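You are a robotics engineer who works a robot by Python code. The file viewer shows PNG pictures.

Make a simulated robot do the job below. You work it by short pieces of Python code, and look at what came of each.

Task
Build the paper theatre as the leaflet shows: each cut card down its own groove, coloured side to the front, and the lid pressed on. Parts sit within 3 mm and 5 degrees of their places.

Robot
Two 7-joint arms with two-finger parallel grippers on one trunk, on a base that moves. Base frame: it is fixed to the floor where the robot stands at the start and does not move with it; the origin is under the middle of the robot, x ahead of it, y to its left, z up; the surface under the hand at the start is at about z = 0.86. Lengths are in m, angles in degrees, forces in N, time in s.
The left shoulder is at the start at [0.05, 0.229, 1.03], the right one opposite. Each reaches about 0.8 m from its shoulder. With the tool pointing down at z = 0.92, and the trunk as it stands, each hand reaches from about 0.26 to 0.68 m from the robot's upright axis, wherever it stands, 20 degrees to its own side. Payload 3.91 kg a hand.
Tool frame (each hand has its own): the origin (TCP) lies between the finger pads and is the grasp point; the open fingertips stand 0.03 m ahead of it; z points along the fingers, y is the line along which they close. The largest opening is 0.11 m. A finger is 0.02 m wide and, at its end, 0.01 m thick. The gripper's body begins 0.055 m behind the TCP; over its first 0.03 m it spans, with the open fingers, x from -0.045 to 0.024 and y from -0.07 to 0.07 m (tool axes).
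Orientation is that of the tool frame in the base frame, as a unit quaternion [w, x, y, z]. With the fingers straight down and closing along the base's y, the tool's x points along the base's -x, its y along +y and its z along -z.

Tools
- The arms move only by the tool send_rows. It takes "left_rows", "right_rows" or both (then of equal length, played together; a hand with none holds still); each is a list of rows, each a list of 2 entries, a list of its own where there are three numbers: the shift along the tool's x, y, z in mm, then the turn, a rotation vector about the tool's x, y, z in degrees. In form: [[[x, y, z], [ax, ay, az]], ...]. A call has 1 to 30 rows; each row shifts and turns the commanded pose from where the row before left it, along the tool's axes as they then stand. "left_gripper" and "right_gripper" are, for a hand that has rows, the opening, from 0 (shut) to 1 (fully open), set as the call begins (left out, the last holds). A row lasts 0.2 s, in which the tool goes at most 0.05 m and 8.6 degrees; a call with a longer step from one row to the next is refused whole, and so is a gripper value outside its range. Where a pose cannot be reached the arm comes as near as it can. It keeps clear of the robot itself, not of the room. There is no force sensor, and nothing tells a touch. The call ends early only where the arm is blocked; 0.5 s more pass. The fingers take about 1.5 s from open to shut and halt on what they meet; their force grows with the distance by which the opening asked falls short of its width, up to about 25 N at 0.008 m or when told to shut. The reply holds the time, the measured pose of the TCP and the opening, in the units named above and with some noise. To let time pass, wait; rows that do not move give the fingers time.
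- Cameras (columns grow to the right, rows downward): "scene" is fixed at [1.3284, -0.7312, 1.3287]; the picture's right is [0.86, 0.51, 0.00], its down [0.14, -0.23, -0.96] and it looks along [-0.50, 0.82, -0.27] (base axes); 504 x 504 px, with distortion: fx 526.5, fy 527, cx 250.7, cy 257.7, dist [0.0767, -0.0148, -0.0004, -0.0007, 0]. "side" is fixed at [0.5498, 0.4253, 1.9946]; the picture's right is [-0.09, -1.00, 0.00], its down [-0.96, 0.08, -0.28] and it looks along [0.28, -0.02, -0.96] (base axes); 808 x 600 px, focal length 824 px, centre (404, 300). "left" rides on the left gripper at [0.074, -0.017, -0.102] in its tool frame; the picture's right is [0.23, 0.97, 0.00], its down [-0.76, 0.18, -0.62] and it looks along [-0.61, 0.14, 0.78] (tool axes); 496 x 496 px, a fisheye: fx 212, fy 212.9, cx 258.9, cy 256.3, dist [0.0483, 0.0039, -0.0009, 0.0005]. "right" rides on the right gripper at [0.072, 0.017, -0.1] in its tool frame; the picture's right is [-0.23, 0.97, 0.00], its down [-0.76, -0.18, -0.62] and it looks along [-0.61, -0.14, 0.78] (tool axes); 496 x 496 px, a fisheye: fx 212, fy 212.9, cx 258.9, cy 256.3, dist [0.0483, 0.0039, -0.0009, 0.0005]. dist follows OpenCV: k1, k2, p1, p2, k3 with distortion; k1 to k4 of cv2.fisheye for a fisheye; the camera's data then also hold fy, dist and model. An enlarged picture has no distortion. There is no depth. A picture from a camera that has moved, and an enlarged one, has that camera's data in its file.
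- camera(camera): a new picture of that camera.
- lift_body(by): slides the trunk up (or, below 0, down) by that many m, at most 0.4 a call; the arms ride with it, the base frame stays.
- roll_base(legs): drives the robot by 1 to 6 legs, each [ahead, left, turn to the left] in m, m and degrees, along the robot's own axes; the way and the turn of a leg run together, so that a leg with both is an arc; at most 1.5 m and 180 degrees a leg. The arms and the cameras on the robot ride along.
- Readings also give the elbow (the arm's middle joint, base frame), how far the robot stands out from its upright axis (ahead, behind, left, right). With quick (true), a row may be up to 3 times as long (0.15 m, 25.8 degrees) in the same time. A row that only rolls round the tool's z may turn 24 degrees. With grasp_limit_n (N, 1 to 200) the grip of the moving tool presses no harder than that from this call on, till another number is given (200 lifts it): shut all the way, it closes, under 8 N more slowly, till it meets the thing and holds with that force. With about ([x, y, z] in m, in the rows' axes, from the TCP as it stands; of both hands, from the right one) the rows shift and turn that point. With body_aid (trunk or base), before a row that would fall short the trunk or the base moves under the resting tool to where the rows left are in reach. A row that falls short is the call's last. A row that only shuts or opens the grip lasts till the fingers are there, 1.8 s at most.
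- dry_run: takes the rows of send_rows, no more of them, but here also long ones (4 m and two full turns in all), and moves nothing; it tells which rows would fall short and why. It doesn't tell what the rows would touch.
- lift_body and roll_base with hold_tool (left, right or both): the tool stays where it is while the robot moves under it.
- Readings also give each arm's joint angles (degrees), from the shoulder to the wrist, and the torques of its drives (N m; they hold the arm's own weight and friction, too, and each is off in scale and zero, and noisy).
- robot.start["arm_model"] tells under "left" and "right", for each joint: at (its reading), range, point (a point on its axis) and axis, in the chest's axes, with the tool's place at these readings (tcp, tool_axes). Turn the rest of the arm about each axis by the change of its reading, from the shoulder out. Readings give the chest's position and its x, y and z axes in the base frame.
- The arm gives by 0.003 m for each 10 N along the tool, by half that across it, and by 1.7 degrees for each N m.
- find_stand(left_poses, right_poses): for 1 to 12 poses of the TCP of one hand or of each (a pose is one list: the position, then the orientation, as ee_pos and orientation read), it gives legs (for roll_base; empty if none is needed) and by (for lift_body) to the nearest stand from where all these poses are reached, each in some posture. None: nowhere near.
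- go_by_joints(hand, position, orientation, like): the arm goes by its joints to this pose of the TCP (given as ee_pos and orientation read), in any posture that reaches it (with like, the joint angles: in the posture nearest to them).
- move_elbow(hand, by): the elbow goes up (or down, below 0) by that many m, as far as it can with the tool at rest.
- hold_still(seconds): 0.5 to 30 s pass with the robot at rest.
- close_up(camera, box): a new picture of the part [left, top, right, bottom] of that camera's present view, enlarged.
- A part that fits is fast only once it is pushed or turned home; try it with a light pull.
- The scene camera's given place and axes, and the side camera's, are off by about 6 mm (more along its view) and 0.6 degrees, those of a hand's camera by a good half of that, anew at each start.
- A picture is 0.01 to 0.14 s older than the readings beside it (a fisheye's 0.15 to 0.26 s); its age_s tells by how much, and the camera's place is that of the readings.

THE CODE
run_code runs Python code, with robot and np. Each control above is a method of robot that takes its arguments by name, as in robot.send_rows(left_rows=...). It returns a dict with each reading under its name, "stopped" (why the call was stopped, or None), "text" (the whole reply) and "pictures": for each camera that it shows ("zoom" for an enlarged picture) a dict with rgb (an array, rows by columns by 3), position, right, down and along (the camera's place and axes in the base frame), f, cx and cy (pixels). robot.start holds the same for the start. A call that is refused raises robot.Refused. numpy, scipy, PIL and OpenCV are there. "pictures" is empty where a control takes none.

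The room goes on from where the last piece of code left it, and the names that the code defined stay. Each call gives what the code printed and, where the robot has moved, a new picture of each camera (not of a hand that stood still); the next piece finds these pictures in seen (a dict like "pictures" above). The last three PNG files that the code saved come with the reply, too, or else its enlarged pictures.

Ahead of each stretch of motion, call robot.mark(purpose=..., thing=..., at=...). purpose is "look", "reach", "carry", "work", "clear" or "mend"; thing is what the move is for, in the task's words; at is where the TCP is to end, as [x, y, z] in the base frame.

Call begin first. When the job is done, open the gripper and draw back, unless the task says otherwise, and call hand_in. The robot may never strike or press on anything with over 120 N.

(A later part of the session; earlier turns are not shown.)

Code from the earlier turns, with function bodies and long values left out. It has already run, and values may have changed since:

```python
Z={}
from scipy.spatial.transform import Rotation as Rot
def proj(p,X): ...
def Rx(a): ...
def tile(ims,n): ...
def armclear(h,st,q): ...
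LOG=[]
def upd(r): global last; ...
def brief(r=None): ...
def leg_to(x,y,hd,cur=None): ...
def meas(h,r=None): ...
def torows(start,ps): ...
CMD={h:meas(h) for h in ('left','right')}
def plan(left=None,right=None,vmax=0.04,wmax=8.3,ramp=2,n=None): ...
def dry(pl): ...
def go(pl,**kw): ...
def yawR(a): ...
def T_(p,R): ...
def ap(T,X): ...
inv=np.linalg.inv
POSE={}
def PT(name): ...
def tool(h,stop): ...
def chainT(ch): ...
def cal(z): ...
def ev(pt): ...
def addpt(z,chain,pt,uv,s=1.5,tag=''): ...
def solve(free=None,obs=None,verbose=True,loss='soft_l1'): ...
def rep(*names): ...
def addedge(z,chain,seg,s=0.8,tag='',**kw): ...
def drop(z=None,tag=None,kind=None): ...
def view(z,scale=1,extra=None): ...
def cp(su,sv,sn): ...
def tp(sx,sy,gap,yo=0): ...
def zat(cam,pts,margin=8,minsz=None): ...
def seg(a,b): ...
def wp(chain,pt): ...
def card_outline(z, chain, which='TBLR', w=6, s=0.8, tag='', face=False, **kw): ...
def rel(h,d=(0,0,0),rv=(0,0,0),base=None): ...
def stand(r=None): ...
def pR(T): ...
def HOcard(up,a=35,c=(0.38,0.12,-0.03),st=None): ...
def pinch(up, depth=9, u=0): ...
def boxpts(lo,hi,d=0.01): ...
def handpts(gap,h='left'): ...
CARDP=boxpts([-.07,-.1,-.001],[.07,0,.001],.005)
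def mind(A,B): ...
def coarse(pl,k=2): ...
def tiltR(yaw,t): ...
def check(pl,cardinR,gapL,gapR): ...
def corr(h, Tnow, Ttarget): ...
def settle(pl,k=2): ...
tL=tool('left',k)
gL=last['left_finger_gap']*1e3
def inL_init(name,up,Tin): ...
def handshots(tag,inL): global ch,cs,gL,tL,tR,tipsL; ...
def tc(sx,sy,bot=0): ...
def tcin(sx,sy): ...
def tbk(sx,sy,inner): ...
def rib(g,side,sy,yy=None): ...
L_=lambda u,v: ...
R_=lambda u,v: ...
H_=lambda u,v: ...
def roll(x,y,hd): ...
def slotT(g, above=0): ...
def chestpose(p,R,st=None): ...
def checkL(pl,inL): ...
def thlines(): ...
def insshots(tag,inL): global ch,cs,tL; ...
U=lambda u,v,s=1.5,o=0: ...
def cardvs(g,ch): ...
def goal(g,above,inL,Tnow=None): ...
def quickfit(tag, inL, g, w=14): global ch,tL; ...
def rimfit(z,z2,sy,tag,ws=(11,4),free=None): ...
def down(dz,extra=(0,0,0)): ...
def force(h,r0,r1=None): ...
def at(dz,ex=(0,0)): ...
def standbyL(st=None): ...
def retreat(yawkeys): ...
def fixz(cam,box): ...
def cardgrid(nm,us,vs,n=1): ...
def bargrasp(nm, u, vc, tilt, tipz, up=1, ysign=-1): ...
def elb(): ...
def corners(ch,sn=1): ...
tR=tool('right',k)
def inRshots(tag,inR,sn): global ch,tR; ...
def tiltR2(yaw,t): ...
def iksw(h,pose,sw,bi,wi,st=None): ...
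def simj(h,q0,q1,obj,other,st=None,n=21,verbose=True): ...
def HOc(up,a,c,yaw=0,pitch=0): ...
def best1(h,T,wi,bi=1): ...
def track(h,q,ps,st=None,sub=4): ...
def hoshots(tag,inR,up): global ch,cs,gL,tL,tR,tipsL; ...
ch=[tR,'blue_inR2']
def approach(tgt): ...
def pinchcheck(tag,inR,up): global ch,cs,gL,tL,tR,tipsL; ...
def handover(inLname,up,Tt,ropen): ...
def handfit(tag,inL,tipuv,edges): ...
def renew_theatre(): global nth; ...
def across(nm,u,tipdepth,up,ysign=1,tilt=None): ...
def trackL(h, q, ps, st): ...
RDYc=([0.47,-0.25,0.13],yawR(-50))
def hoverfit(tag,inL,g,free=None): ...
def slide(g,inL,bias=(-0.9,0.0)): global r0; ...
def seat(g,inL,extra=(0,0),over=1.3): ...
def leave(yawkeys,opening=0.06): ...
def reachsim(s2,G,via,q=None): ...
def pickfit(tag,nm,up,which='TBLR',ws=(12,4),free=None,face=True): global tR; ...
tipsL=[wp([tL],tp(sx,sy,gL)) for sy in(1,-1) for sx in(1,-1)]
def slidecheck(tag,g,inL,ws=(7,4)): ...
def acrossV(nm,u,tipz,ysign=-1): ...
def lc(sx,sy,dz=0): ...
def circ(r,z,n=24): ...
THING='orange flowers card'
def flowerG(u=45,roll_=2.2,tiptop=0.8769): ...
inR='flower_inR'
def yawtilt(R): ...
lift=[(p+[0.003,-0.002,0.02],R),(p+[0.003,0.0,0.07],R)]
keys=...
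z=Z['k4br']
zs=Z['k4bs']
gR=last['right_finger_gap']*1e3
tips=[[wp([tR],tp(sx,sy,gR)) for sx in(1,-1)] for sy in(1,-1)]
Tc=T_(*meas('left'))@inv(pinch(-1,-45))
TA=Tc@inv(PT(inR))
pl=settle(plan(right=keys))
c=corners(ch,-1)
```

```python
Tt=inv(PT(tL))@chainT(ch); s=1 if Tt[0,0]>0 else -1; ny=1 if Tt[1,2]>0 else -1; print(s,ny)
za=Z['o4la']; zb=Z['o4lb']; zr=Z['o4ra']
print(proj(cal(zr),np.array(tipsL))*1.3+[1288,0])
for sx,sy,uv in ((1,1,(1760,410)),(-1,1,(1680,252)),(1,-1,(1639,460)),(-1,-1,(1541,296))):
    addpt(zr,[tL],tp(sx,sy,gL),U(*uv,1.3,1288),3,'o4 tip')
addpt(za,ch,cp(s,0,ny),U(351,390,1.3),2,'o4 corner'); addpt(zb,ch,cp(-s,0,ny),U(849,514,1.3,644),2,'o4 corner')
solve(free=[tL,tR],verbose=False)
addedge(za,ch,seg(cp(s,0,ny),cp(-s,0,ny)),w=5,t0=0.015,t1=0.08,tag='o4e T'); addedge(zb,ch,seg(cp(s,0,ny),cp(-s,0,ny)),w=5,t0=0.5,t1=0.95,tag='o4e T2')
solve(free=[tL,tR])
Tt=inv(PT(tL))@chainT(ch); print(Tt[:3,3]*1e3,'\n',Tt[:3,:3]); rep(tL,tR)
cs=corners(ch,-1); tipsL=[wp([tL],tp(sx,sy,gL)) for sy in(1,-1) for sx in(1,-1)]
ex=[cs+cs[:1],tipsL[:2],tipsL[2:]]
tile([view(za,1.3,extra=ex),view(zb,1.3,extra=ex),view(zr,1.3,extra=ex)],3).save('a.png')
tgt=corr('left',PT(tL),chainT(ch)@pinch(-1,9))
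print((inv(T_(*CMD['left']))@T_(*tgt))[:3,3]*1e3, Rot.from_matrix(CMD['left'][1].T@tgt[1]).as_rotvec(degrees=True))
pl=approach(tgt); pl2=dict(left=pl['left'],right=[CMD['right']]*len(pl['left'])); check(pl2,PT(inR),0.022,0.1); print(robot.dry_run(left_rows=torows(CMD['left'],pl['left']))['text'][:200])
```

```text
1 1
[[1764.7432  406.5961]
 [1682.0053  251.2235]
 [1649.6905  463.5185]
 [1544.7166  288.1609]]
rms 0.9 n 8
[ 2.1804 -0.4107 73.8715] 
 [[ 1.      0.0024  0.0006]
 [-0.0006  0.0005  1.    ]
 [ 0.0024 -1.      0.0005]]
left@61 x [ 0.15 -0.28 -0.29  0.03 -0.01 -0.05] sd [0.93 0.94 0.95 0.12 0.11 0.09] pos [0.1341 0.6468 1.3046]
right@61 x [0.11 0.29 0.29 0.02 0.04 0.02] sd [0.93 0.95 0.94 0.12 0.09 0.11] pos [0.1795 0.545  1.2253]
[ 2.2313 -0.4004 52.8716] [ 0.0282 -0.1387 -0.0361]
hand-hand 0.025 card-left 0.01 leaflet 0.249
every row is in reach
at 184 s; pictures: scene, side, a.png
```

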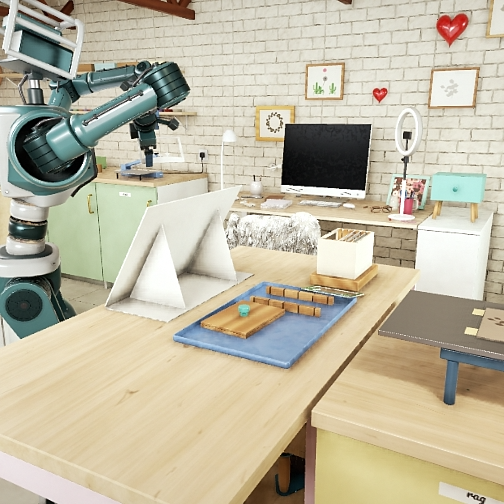

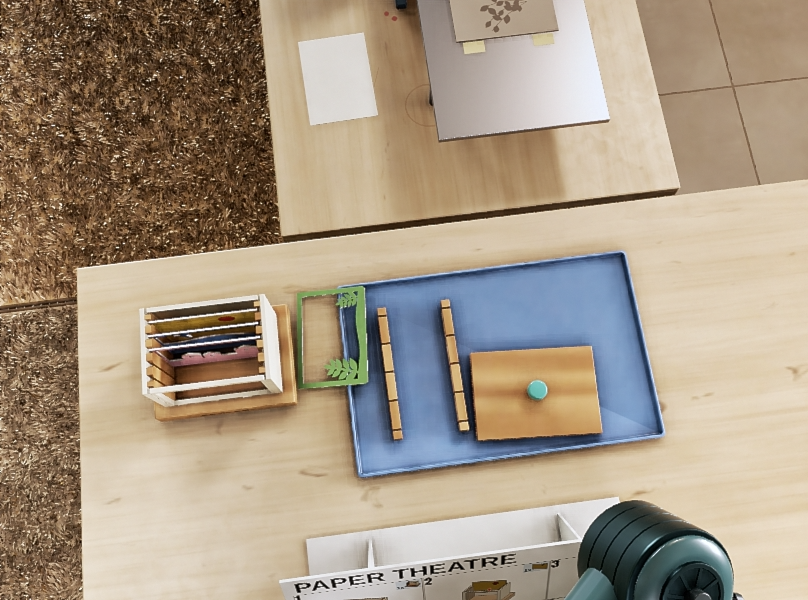

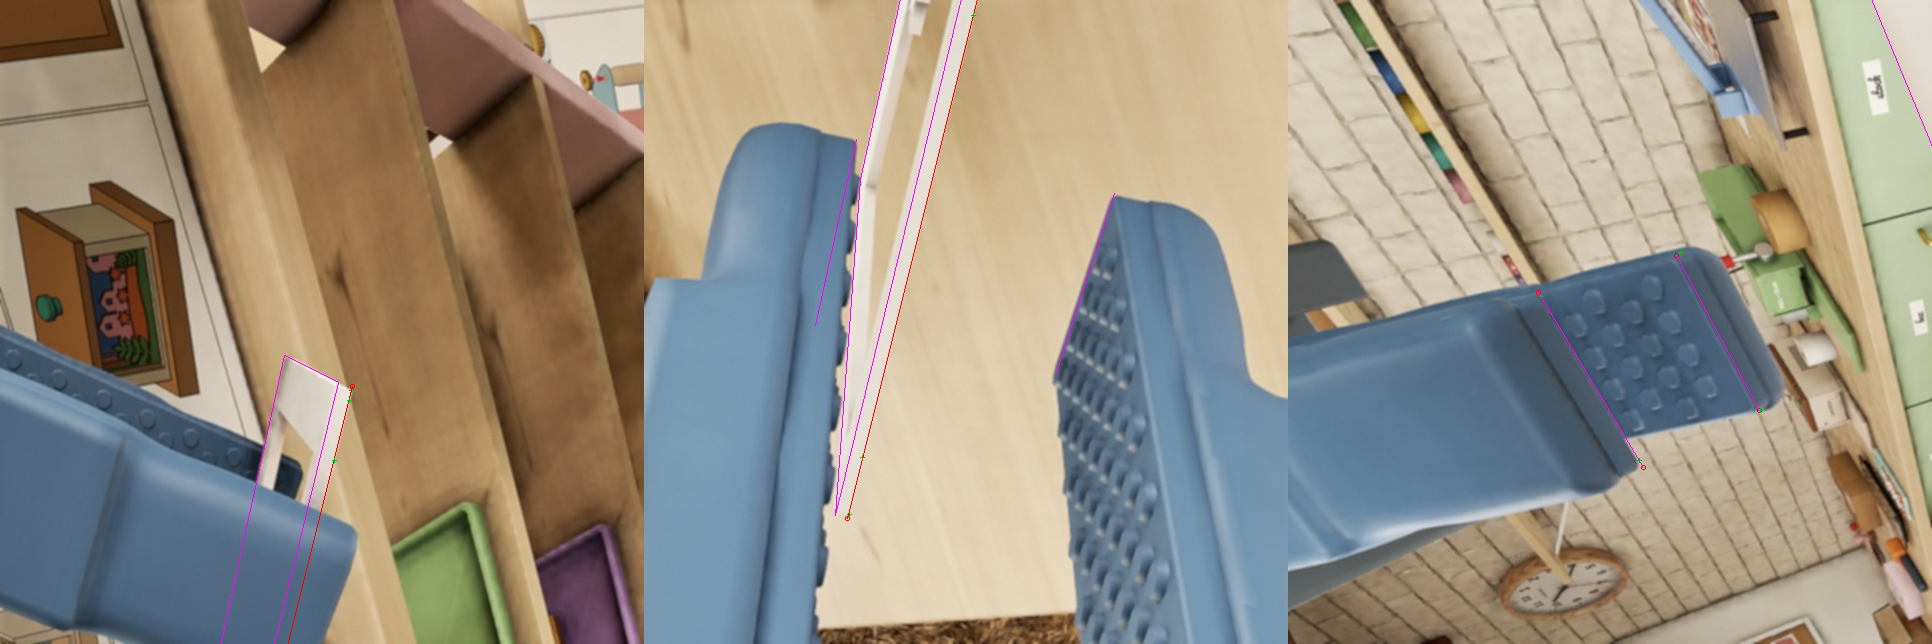

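```python
robot.mark(purpose='reach',thing=THING,at=tgt[0].round(3).tolist())
go(pl,left_gripper=0.12); brief()
k=len(LOG)-1; tR=tool('right',k); tL=tool('left',k); ch=[tR,inR]; gL=last['left_finger_gap']*1e3
POSE[tR]['s'][:3]=1.3; POSE[tL]['s'][:3]=1.3
cs=corners(ch,-1); tipsL=[wp([tL],tp(sx,sy,gL)) for sy in(1,-1) for sx in(1,-1)]
za=Z['p4la']=zat('left',cs[:2],10,minsz=70); zb=Z['p4lb']=zat('left',tipsL,6,minsz=70); zr=Z['p4ra']=zat('right',tipsL,10,minsz=70)
ex=[cs+cs[:1],tipsL[:2],tipsL[2:]]
tile([view(za,1.3,extra=ex),view(zb,1.3,extra=ex),view(zr,1.3,extra=ex)],3).save('a.png')
Tt=inv(PT(tL))@chainT(ch); print(Tt[:3,3]*1e3,'\n',Tt[:3,:3])
```

```text
left meas-cmd mm [ 0.3  0.8 -0.5] deg [-0.05  0.07 -0.12]
t 185.6 stopped None base [0.0693, 0.2111, 51.4] chest [0.0686, 0.2126, 1.2394]
left [0.16, 0.6243, 1.2637] [0.148, -0.407, 0.847, -0.309] gap 0.0129 
   q [-25.6, 121.4, 43.7, 111.2, 153.5, -67.3, 33.9] elbow [-0.2283, 0.6244, 1.3878] tq [7.99, 5.77, 5.29, -3.44, 0.52, 0.31, 0.05]
right [0.1791, 0.545, 1.2254] [-0.411, 0.82, 0.377, -0.131] gap 0.0999 
   q [119.4, 21.5, -96.5, 119.5, -83.5, 32.2, 108.4] elbow [0.5148, 0.2541, 1.3845] tq [10.13, 1.67, 5.83, -3.19, -0.2, -0.73, 0.01]
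[ 1.1193 -0.4101 20.2678] 
 [[ 1.      0.0035  0.0005]
 [-0.0005  0.0022  1.    ]
 [ 0.0035 -1.      0.0022]]
at 186 s; pictures: scene, left, side, a.png
```

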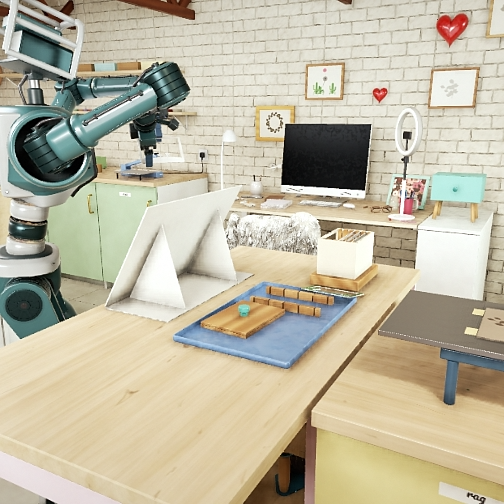

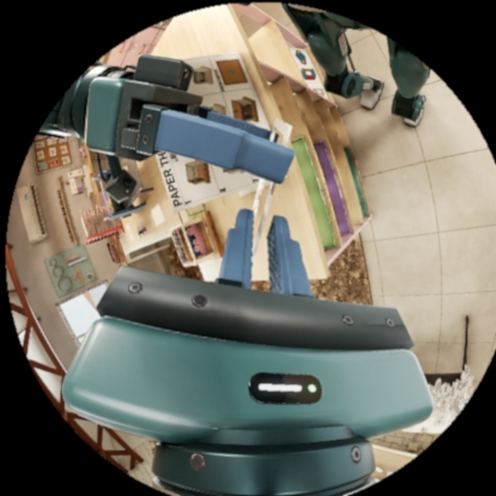

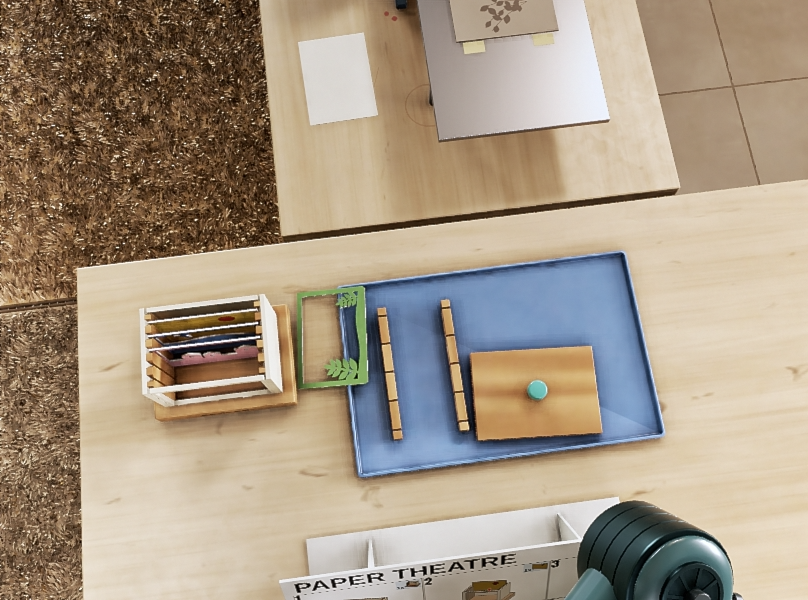

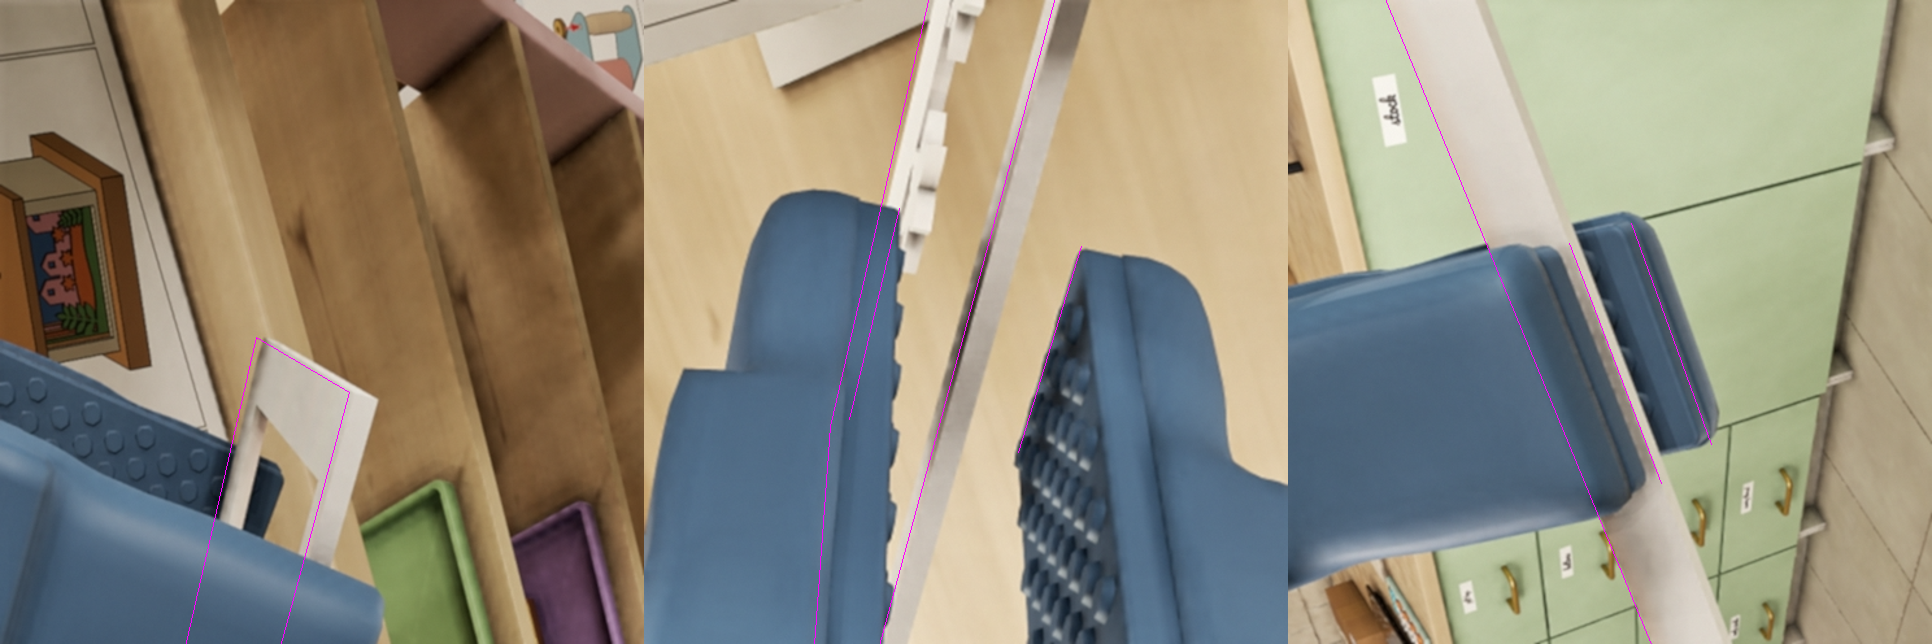

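```python
Tt[2,3]=0.0215
def handover(inLname,up,Tt,ropen):
    go({'left':[CMD['left']]},left_gripper=0.0); print('left gap',last['left_finger_gap'])
    assert 0.0004<last['left_finger_gap']<0.0025
    tgt=rel('right',(0,0,-60)); robot.mark(purpose='clear',thing=THING,at=tgt[0].round(3).tolist())
    go({'right':[CMD['right']]*2+settle(plan(right=[tgt],vmax=0.02))['right']},right_gripper=ropen,grasp_limit_n=200); brief()
    inL_init(inLname,up,Tt)
inL='flower_inL'
handover(inL,-1,Tt,1.0)
handshots('h4',inL)
z=Z['h4ra']; uv=proj(cal(z),np.array([wp([tL],tp(sx,-1,gL)) for sx in (1,-1)])); print(uv)
view(z,2.4).save('b.png')
```

```text
left meas-cmd mm [ 0.2  0.9 -0.5] deg [-0.05  0.07 -0.12]
left gap 0.001
right meas-cmd mm [-1.5 -0.6 -2.2] deg [ 0.03 -0.18  0.15]
t 188.6 stopped None base [0.0693, 0.2111, 51.4] chest [0.0692, 0.2144, 1.239]
left [0.1599, 0.6244, 1.2637] [0.148, -0.407, 0.847, -0.309] gap 0.0009 
   q [-25.6, 121.4, 43.7, 111.1, 153.5, -67.4, 33.9] elbow [-0.2262, 0.6242, 1.3865] tq [7.55, 6.45, 5.57, -3.23, 0.53, 0.38, 0.07]
right [0.2108, 0.5115, 1.2592] [-0.411, 0.82, 0.377, -0.131] gap 0.1099 
   q [120.9, 31.1, -91.3, 123.2, -72.7, 38.1, 99.7] elbow [0.5399, 0.2092, 1.3795] tq [9.99, 0.88, 5.65, -3.83, -0.07, -0.69, -0.03]
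[[289.5404 350.3314]
 [238.8997 192.8671]]
at 189 s; pictures: scene, right, left, side, a.png, b.png
```

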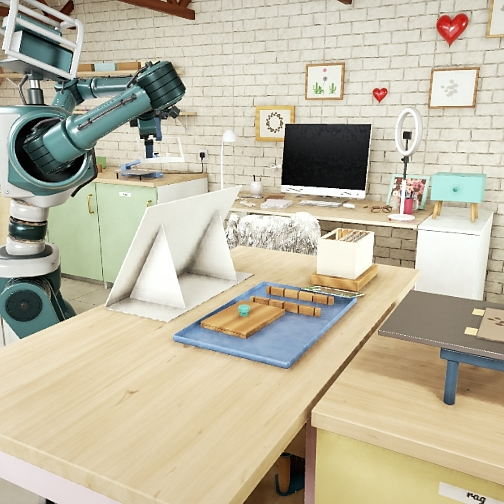

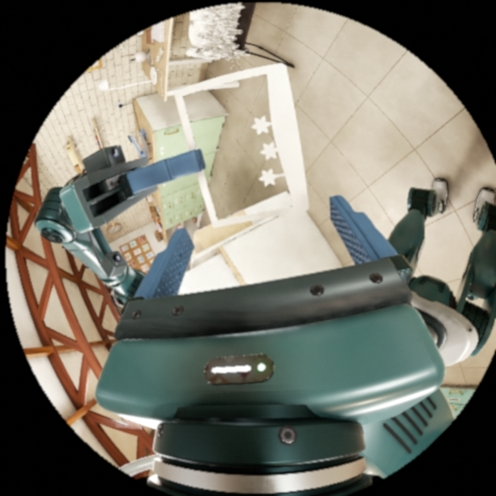

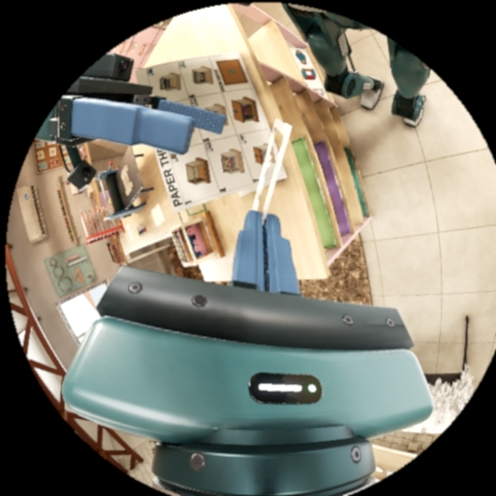

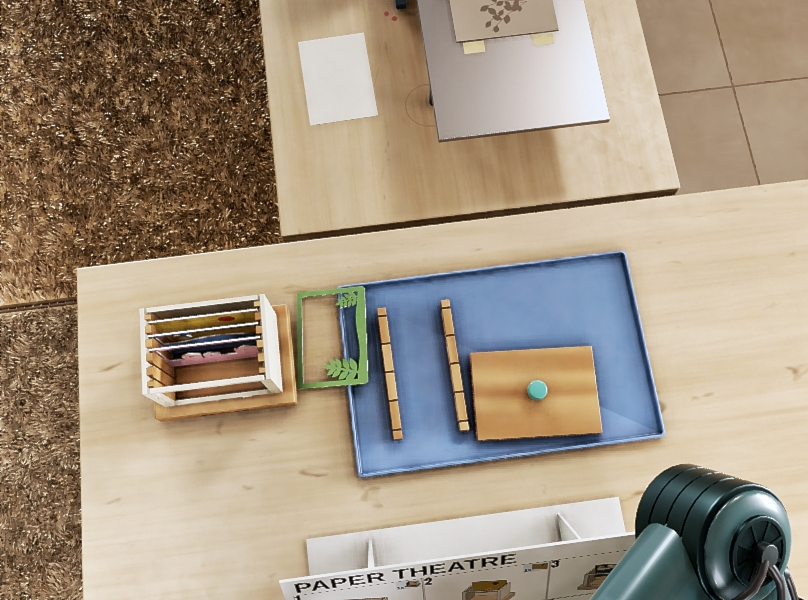

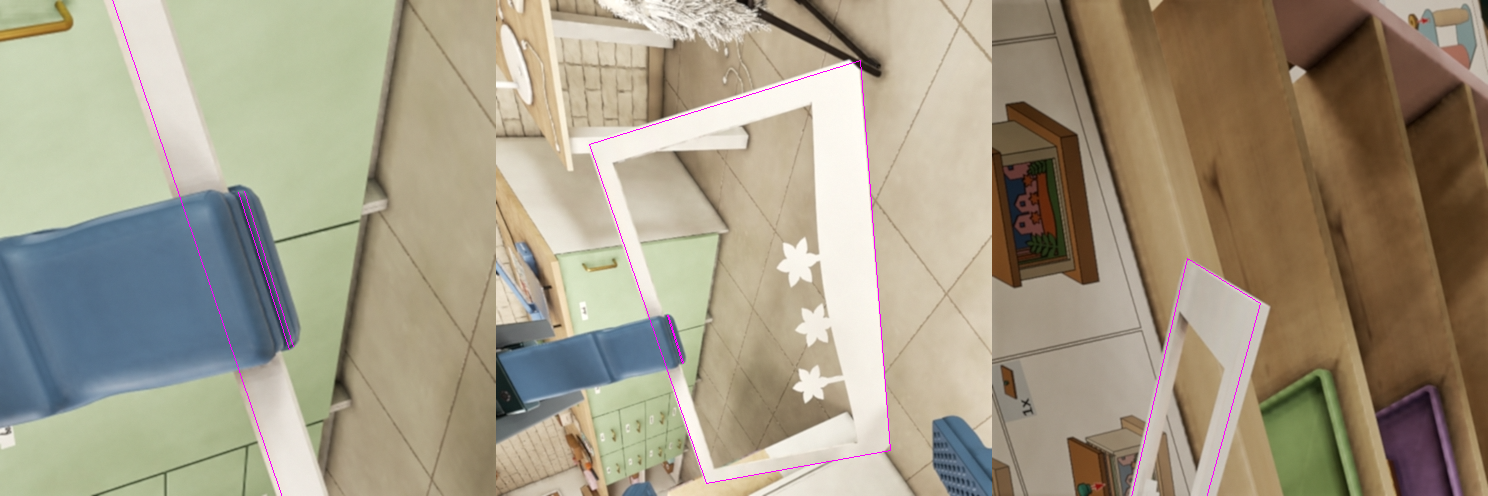

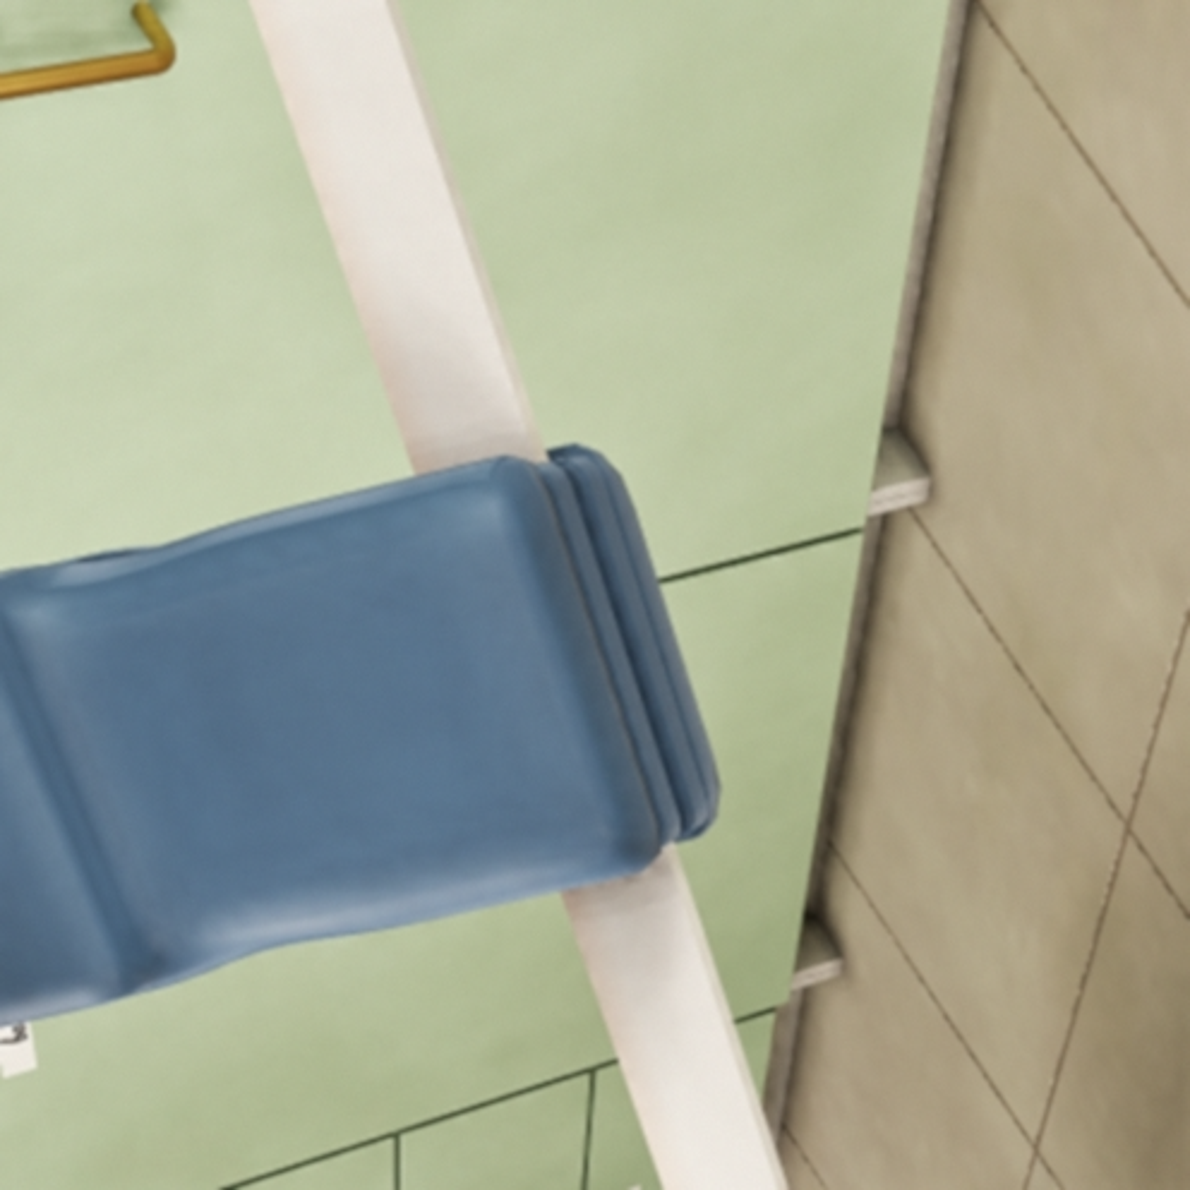

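```python
handfit('h4',inL,{1:(284,349),-1:(233.7,193)},edges=[((-1,0),(1,0),0.03,0.38),((-1,0),(1,0),0.65,0.9),((1,1),(-1,1),0.05,0.9),((-1,0),(-1,1),0.35,0.9),((1,0),(1,1),0.05,0.35)])
```

```text
rms 0.27 n 10
flower_inL x [ 0.03  0.07 -0.   -0.07 -0.11 -0.04] sd [0.07 0.34 0.15 0.07 0.15 0.09] pos [ 0.0012 -0.      0.0214]
[[ 1.      0.0007 -0.0019]
 [ 0.0019 -0.0013  1.    ]
 [ 0.0007 -1.     -0.0013]]
at 189 s; pictures: a.png
```

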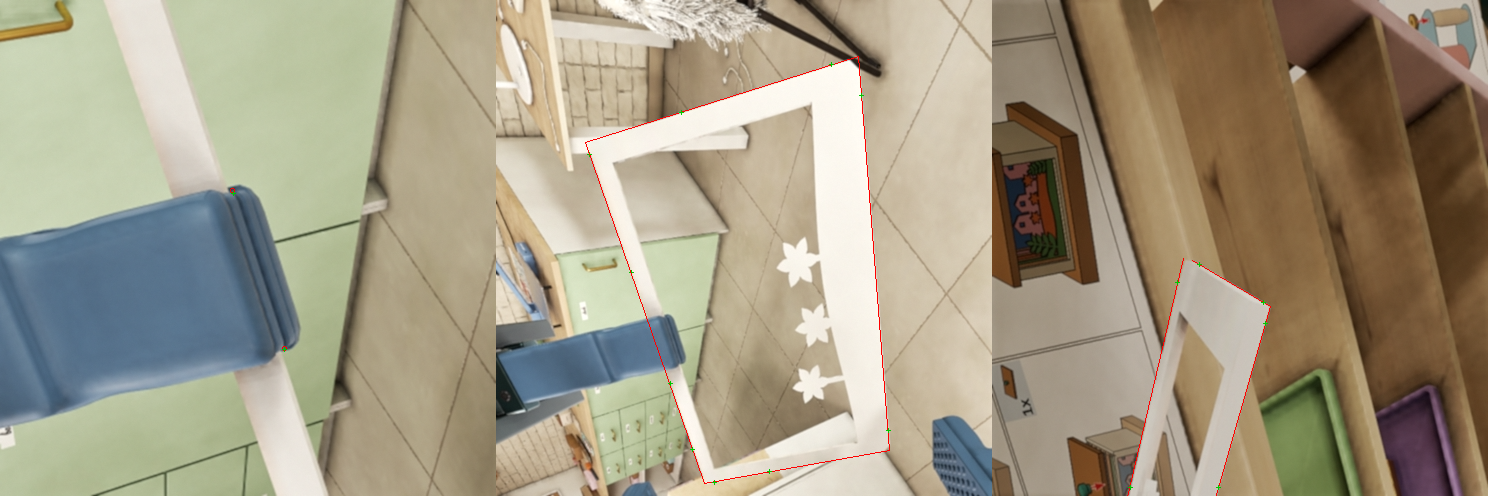

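```python
hov=pR(slotT(3,116)@inv(PT(inL))); print(hov[0],yawtilt(hov[1]), leg_to(0.055,0.615,-65))
print('card low z',ap(T_(*meas('left'))@PT(inL),CARDP)[:,2].min())
robot.mark(purpose='carry',thing=THING,at=hov[0].round(3).tolist())
roll(0.055,0.615,-65)
for h in CMD: CMD[h]=meas(h)
RDY=chestpose(*RDYc)
keys=[([0.50,0.33,1.29],yawR(55)@Rx(18)),([0.68,0.46,1.27],yawR(115)),([hov[0][0]-0.02,0.635,1.175],yawR(171)),hov]
pl=plan(left=keys,right=[RDY]); n=len(pl['left']); pr=plan(right=[RDY])['right']; print(n,len(pr))
pl['right']=pr+[pr[-1]]*(n-len(pr)) if len(pr)<n else pl['right']
pl=settle(pl)
checkL(pl,PT(inL))
for h in ('left','right'):
    Qs,err=trackL(h,last[h+'_joint angles'],pl[h],stand()); print(h,Qs[-1].round(),round(err,4),round(min(armclear(h,stand(),q) for q in Qs),3))
print(dry(pl)['text'])
```

```text
[0.7919 0.6584 1.1267] (np.float64(-177.7), np.float64(0.1), np.float64(0.0)) [-0.07412887550920925, 0.47731699919286585, -116.4]
card low z 1.1699745339645744
left meas-cmd [-1.8 -0.1  0.6] [ 0.05 -0.07 -0.08]
right meas-cmd [-1.7  1.7 -0.7] [-0.12 -0.02  0.14]
t 193.8 stopped None base [0.0468, 0.6175, -63.5] chest [0.0481, 0.6175, 1.2381]
left [0.381, 0.3618, 1.2648] [-0.18, 0.495, 0.799, -0.291] gap 0.0009 
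   q [-25.6, 121.4, 43.7, 111.1, 153.5, -67.4, 33.9] elbow [0.5459, 0.7134, 1.3862] tq [7.89, 5.6, 5.29, -3.41, 0.5, 0.4, 0.04]
right [0.258, 0.3628, 1.2607] [-0.332, 0.758, -0.488, 0.276] gap 0.1099 
   q [120.9, 31.1, -91.3, 123.1, -72.7, 38.0, 99.8] elbow [-0.1554, 0.1947, 1.3811] tq [9.83, 0.63, 5.47, -3.47, -0.12, -0.77, -0.01]
23 12
leaflet, theatre, other hand [0.041 0.016 0.06 ]
left [  2. 119. -33.  70. 129. -75. 122.] 0.0 0.094
right [ 142.   33. -117.   68.  -53.  110.   -8.] 0.0 0.244
25 rows: every row is in reach
every row is in reach
at 194 s; pictures: scene, right, left, side
```

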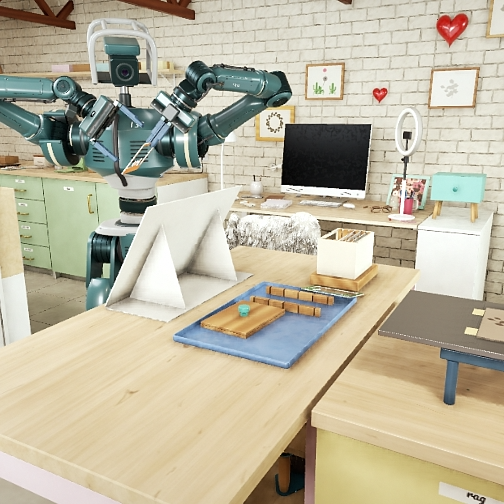

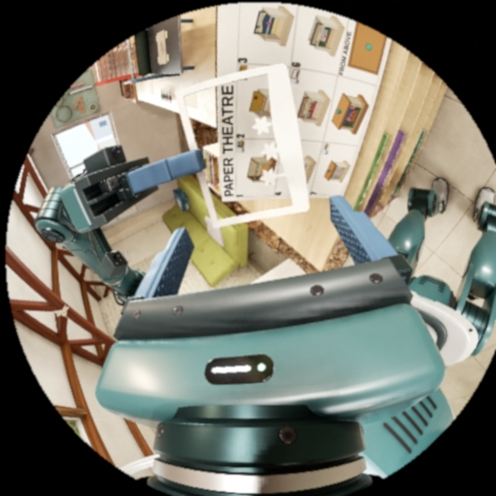

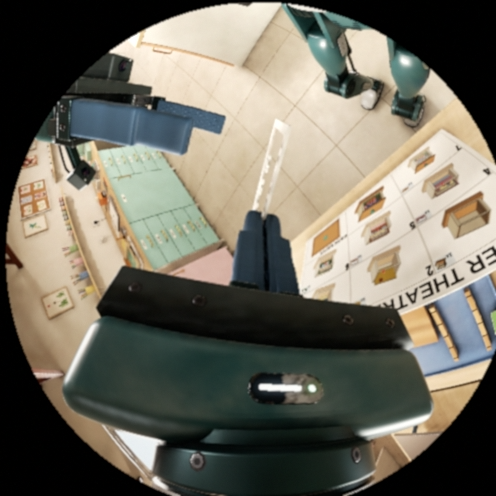

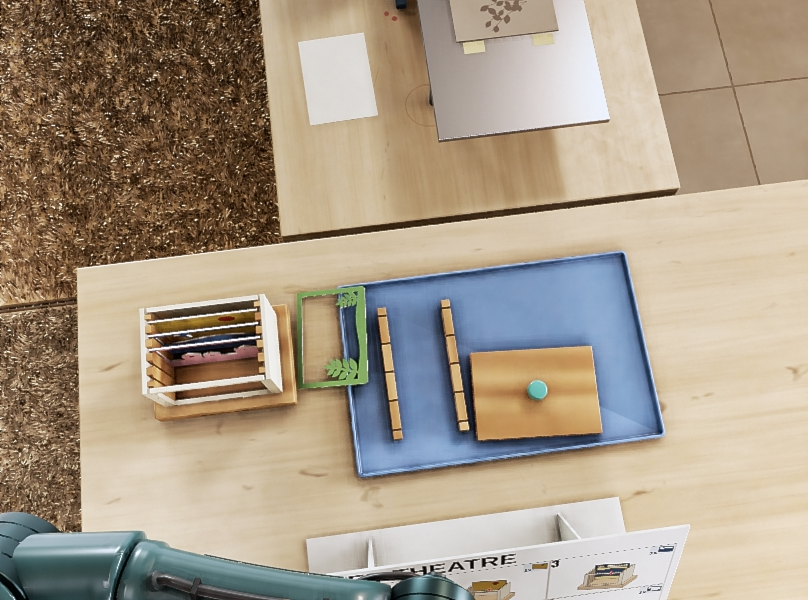

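```python
go(pl); brief()
insshots('i4',inL)
```

```text
left meas-cmd mm [-1.1  0.3 -1.5] deg [ 0.05 -0.08 -0.16]
right meas-cmd mm [-0.7 -0.5 -1.8] deg [ 0.05  0.22 -0.04]
t 199.1 stopped None base [0.0469, 0.6175, -63.5] chest [0.0481, 0.6187, 1.2383]
left [0.7908, 0.6587, 1.1252] [-0.001, 0.72, -0.694, 0.001] gap 0.0009 
   q [14.0, 111.2, -30.2, 70.8, 114.4, -83.2, 126.8] elbow [0.5329, 0.8115, 1.3424] tq [3.41, 14.79, 5.47, -2.51, 0.11, -0.01, 0.0]
right [0.0334, 0.0848, 1.3663] [0.0, 0.979, -0.204, -0.002] gap 0.1099 
   q [134.9, 35.0, -104.0, 68.2, -60.0, 115.1, -4.6] elbow [-0.1936, 0.2269, 1.4208] tq [11.72, -3.21, 4.57, -2.65, 0.0, -0.01, 0.02]
at 199 s; pictures: scene, right, left, side, a.png, b.png, c.png
```

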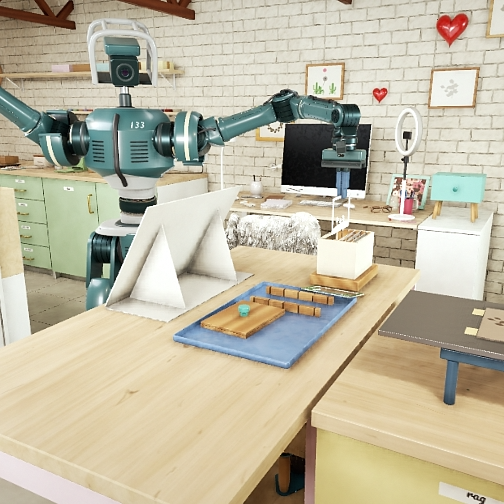

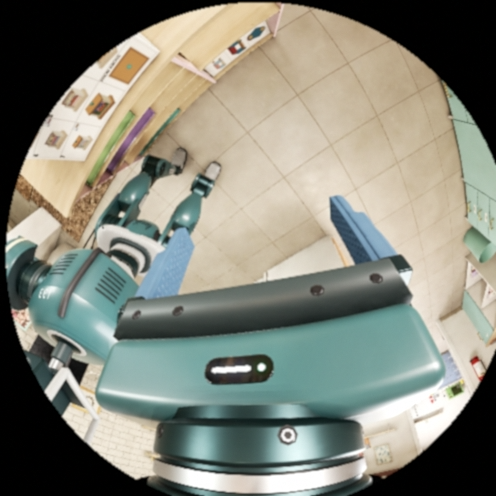

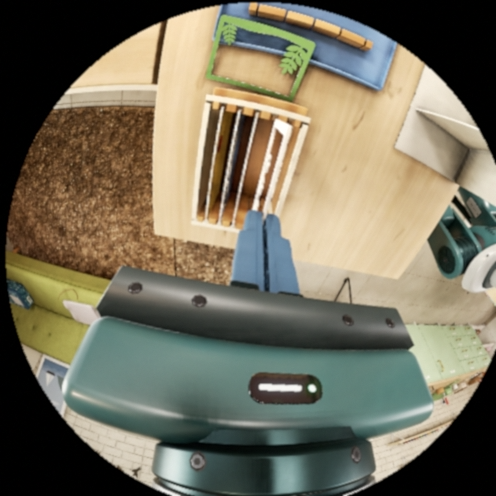

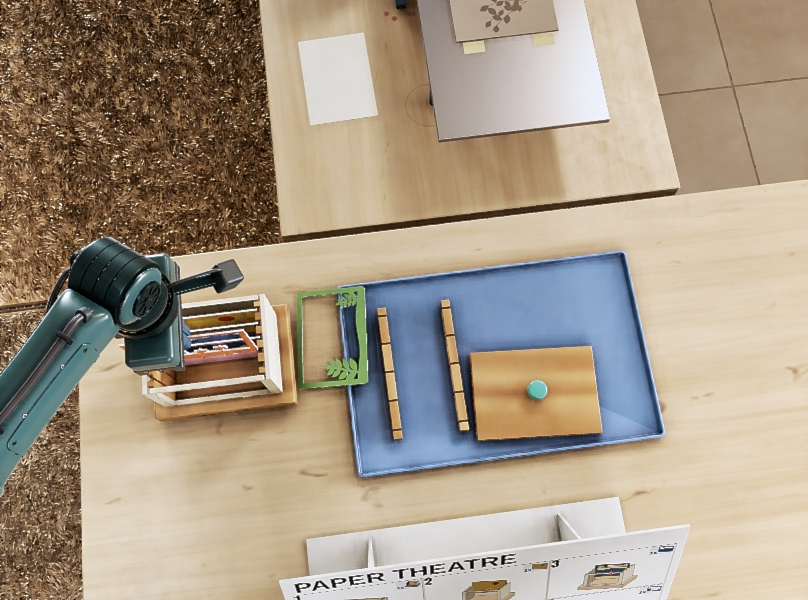

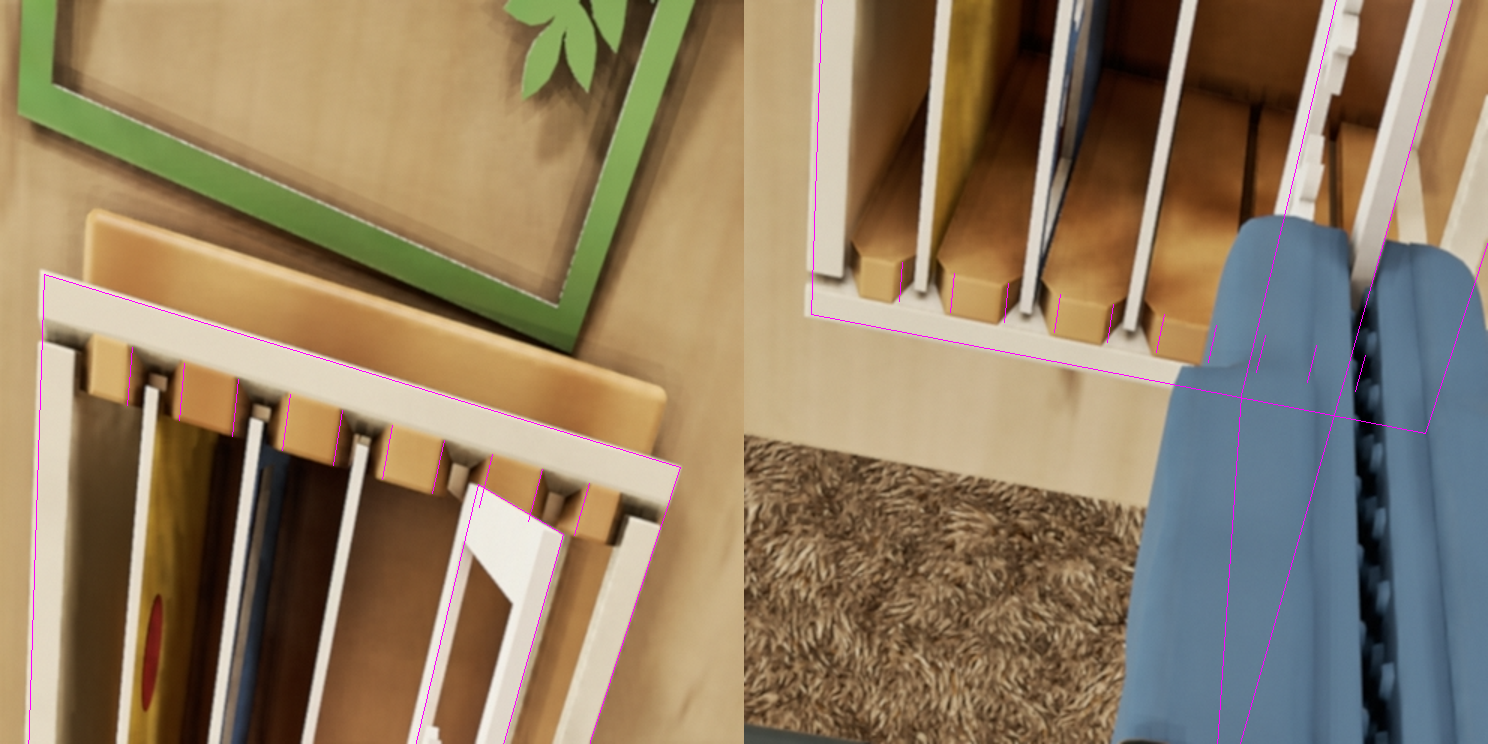

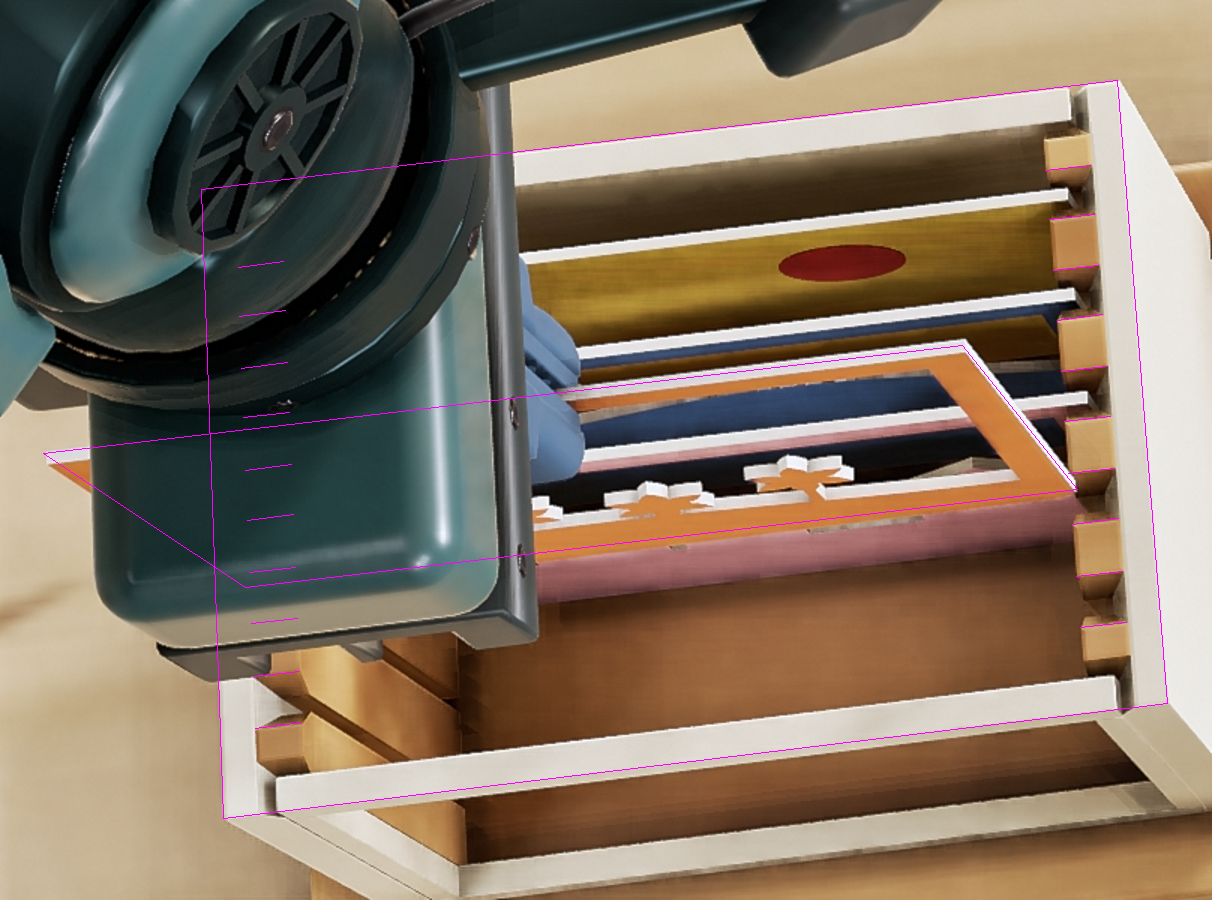

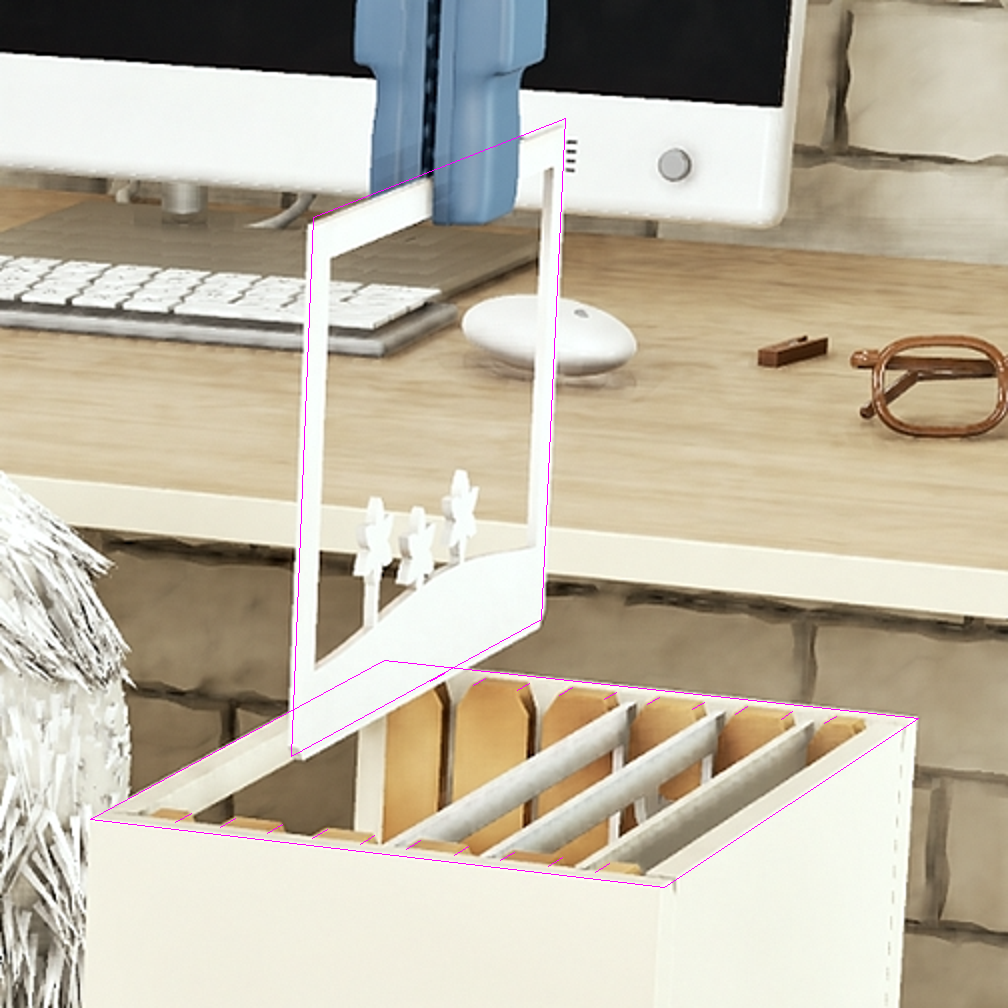

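```python
hoverfit('i4',inL,3)
Z['lg4']=zat('left',corners(['green'],1),6); c=corners(['green'],1); view(Z['lg4'],2,extra=[c+c[:1]]).save('c.png')
```

```text
no edge i4 far
  no edge i4 far
rms 0.54 n 19
left@66 x [-0.02  1.04  1.2   0.11 -0.12 -0.16] sd [0.22 0.17 0.25 0.07 0.1  0.09] pos [0.7898 0.6587 1.124 ]
flower_inL x [ 0.05  0.09  0.05 -0.1  -0.03 -0.04] sd [0.07 0.14 0.11 0.06 0.09 0.07] pos [0.0012 0.     0.0214]
card vs seat: bottom corners (u,v,n) mm [[-70.41, 113.55, 1.84], [68.99, 113.15, 1.66]] rot [ 0.17  0.07 -0.17]
true-cmd now [-2.0855  0.2893 -2.6667]
at 199 s; pictures: a.png, b.png, c.png
```

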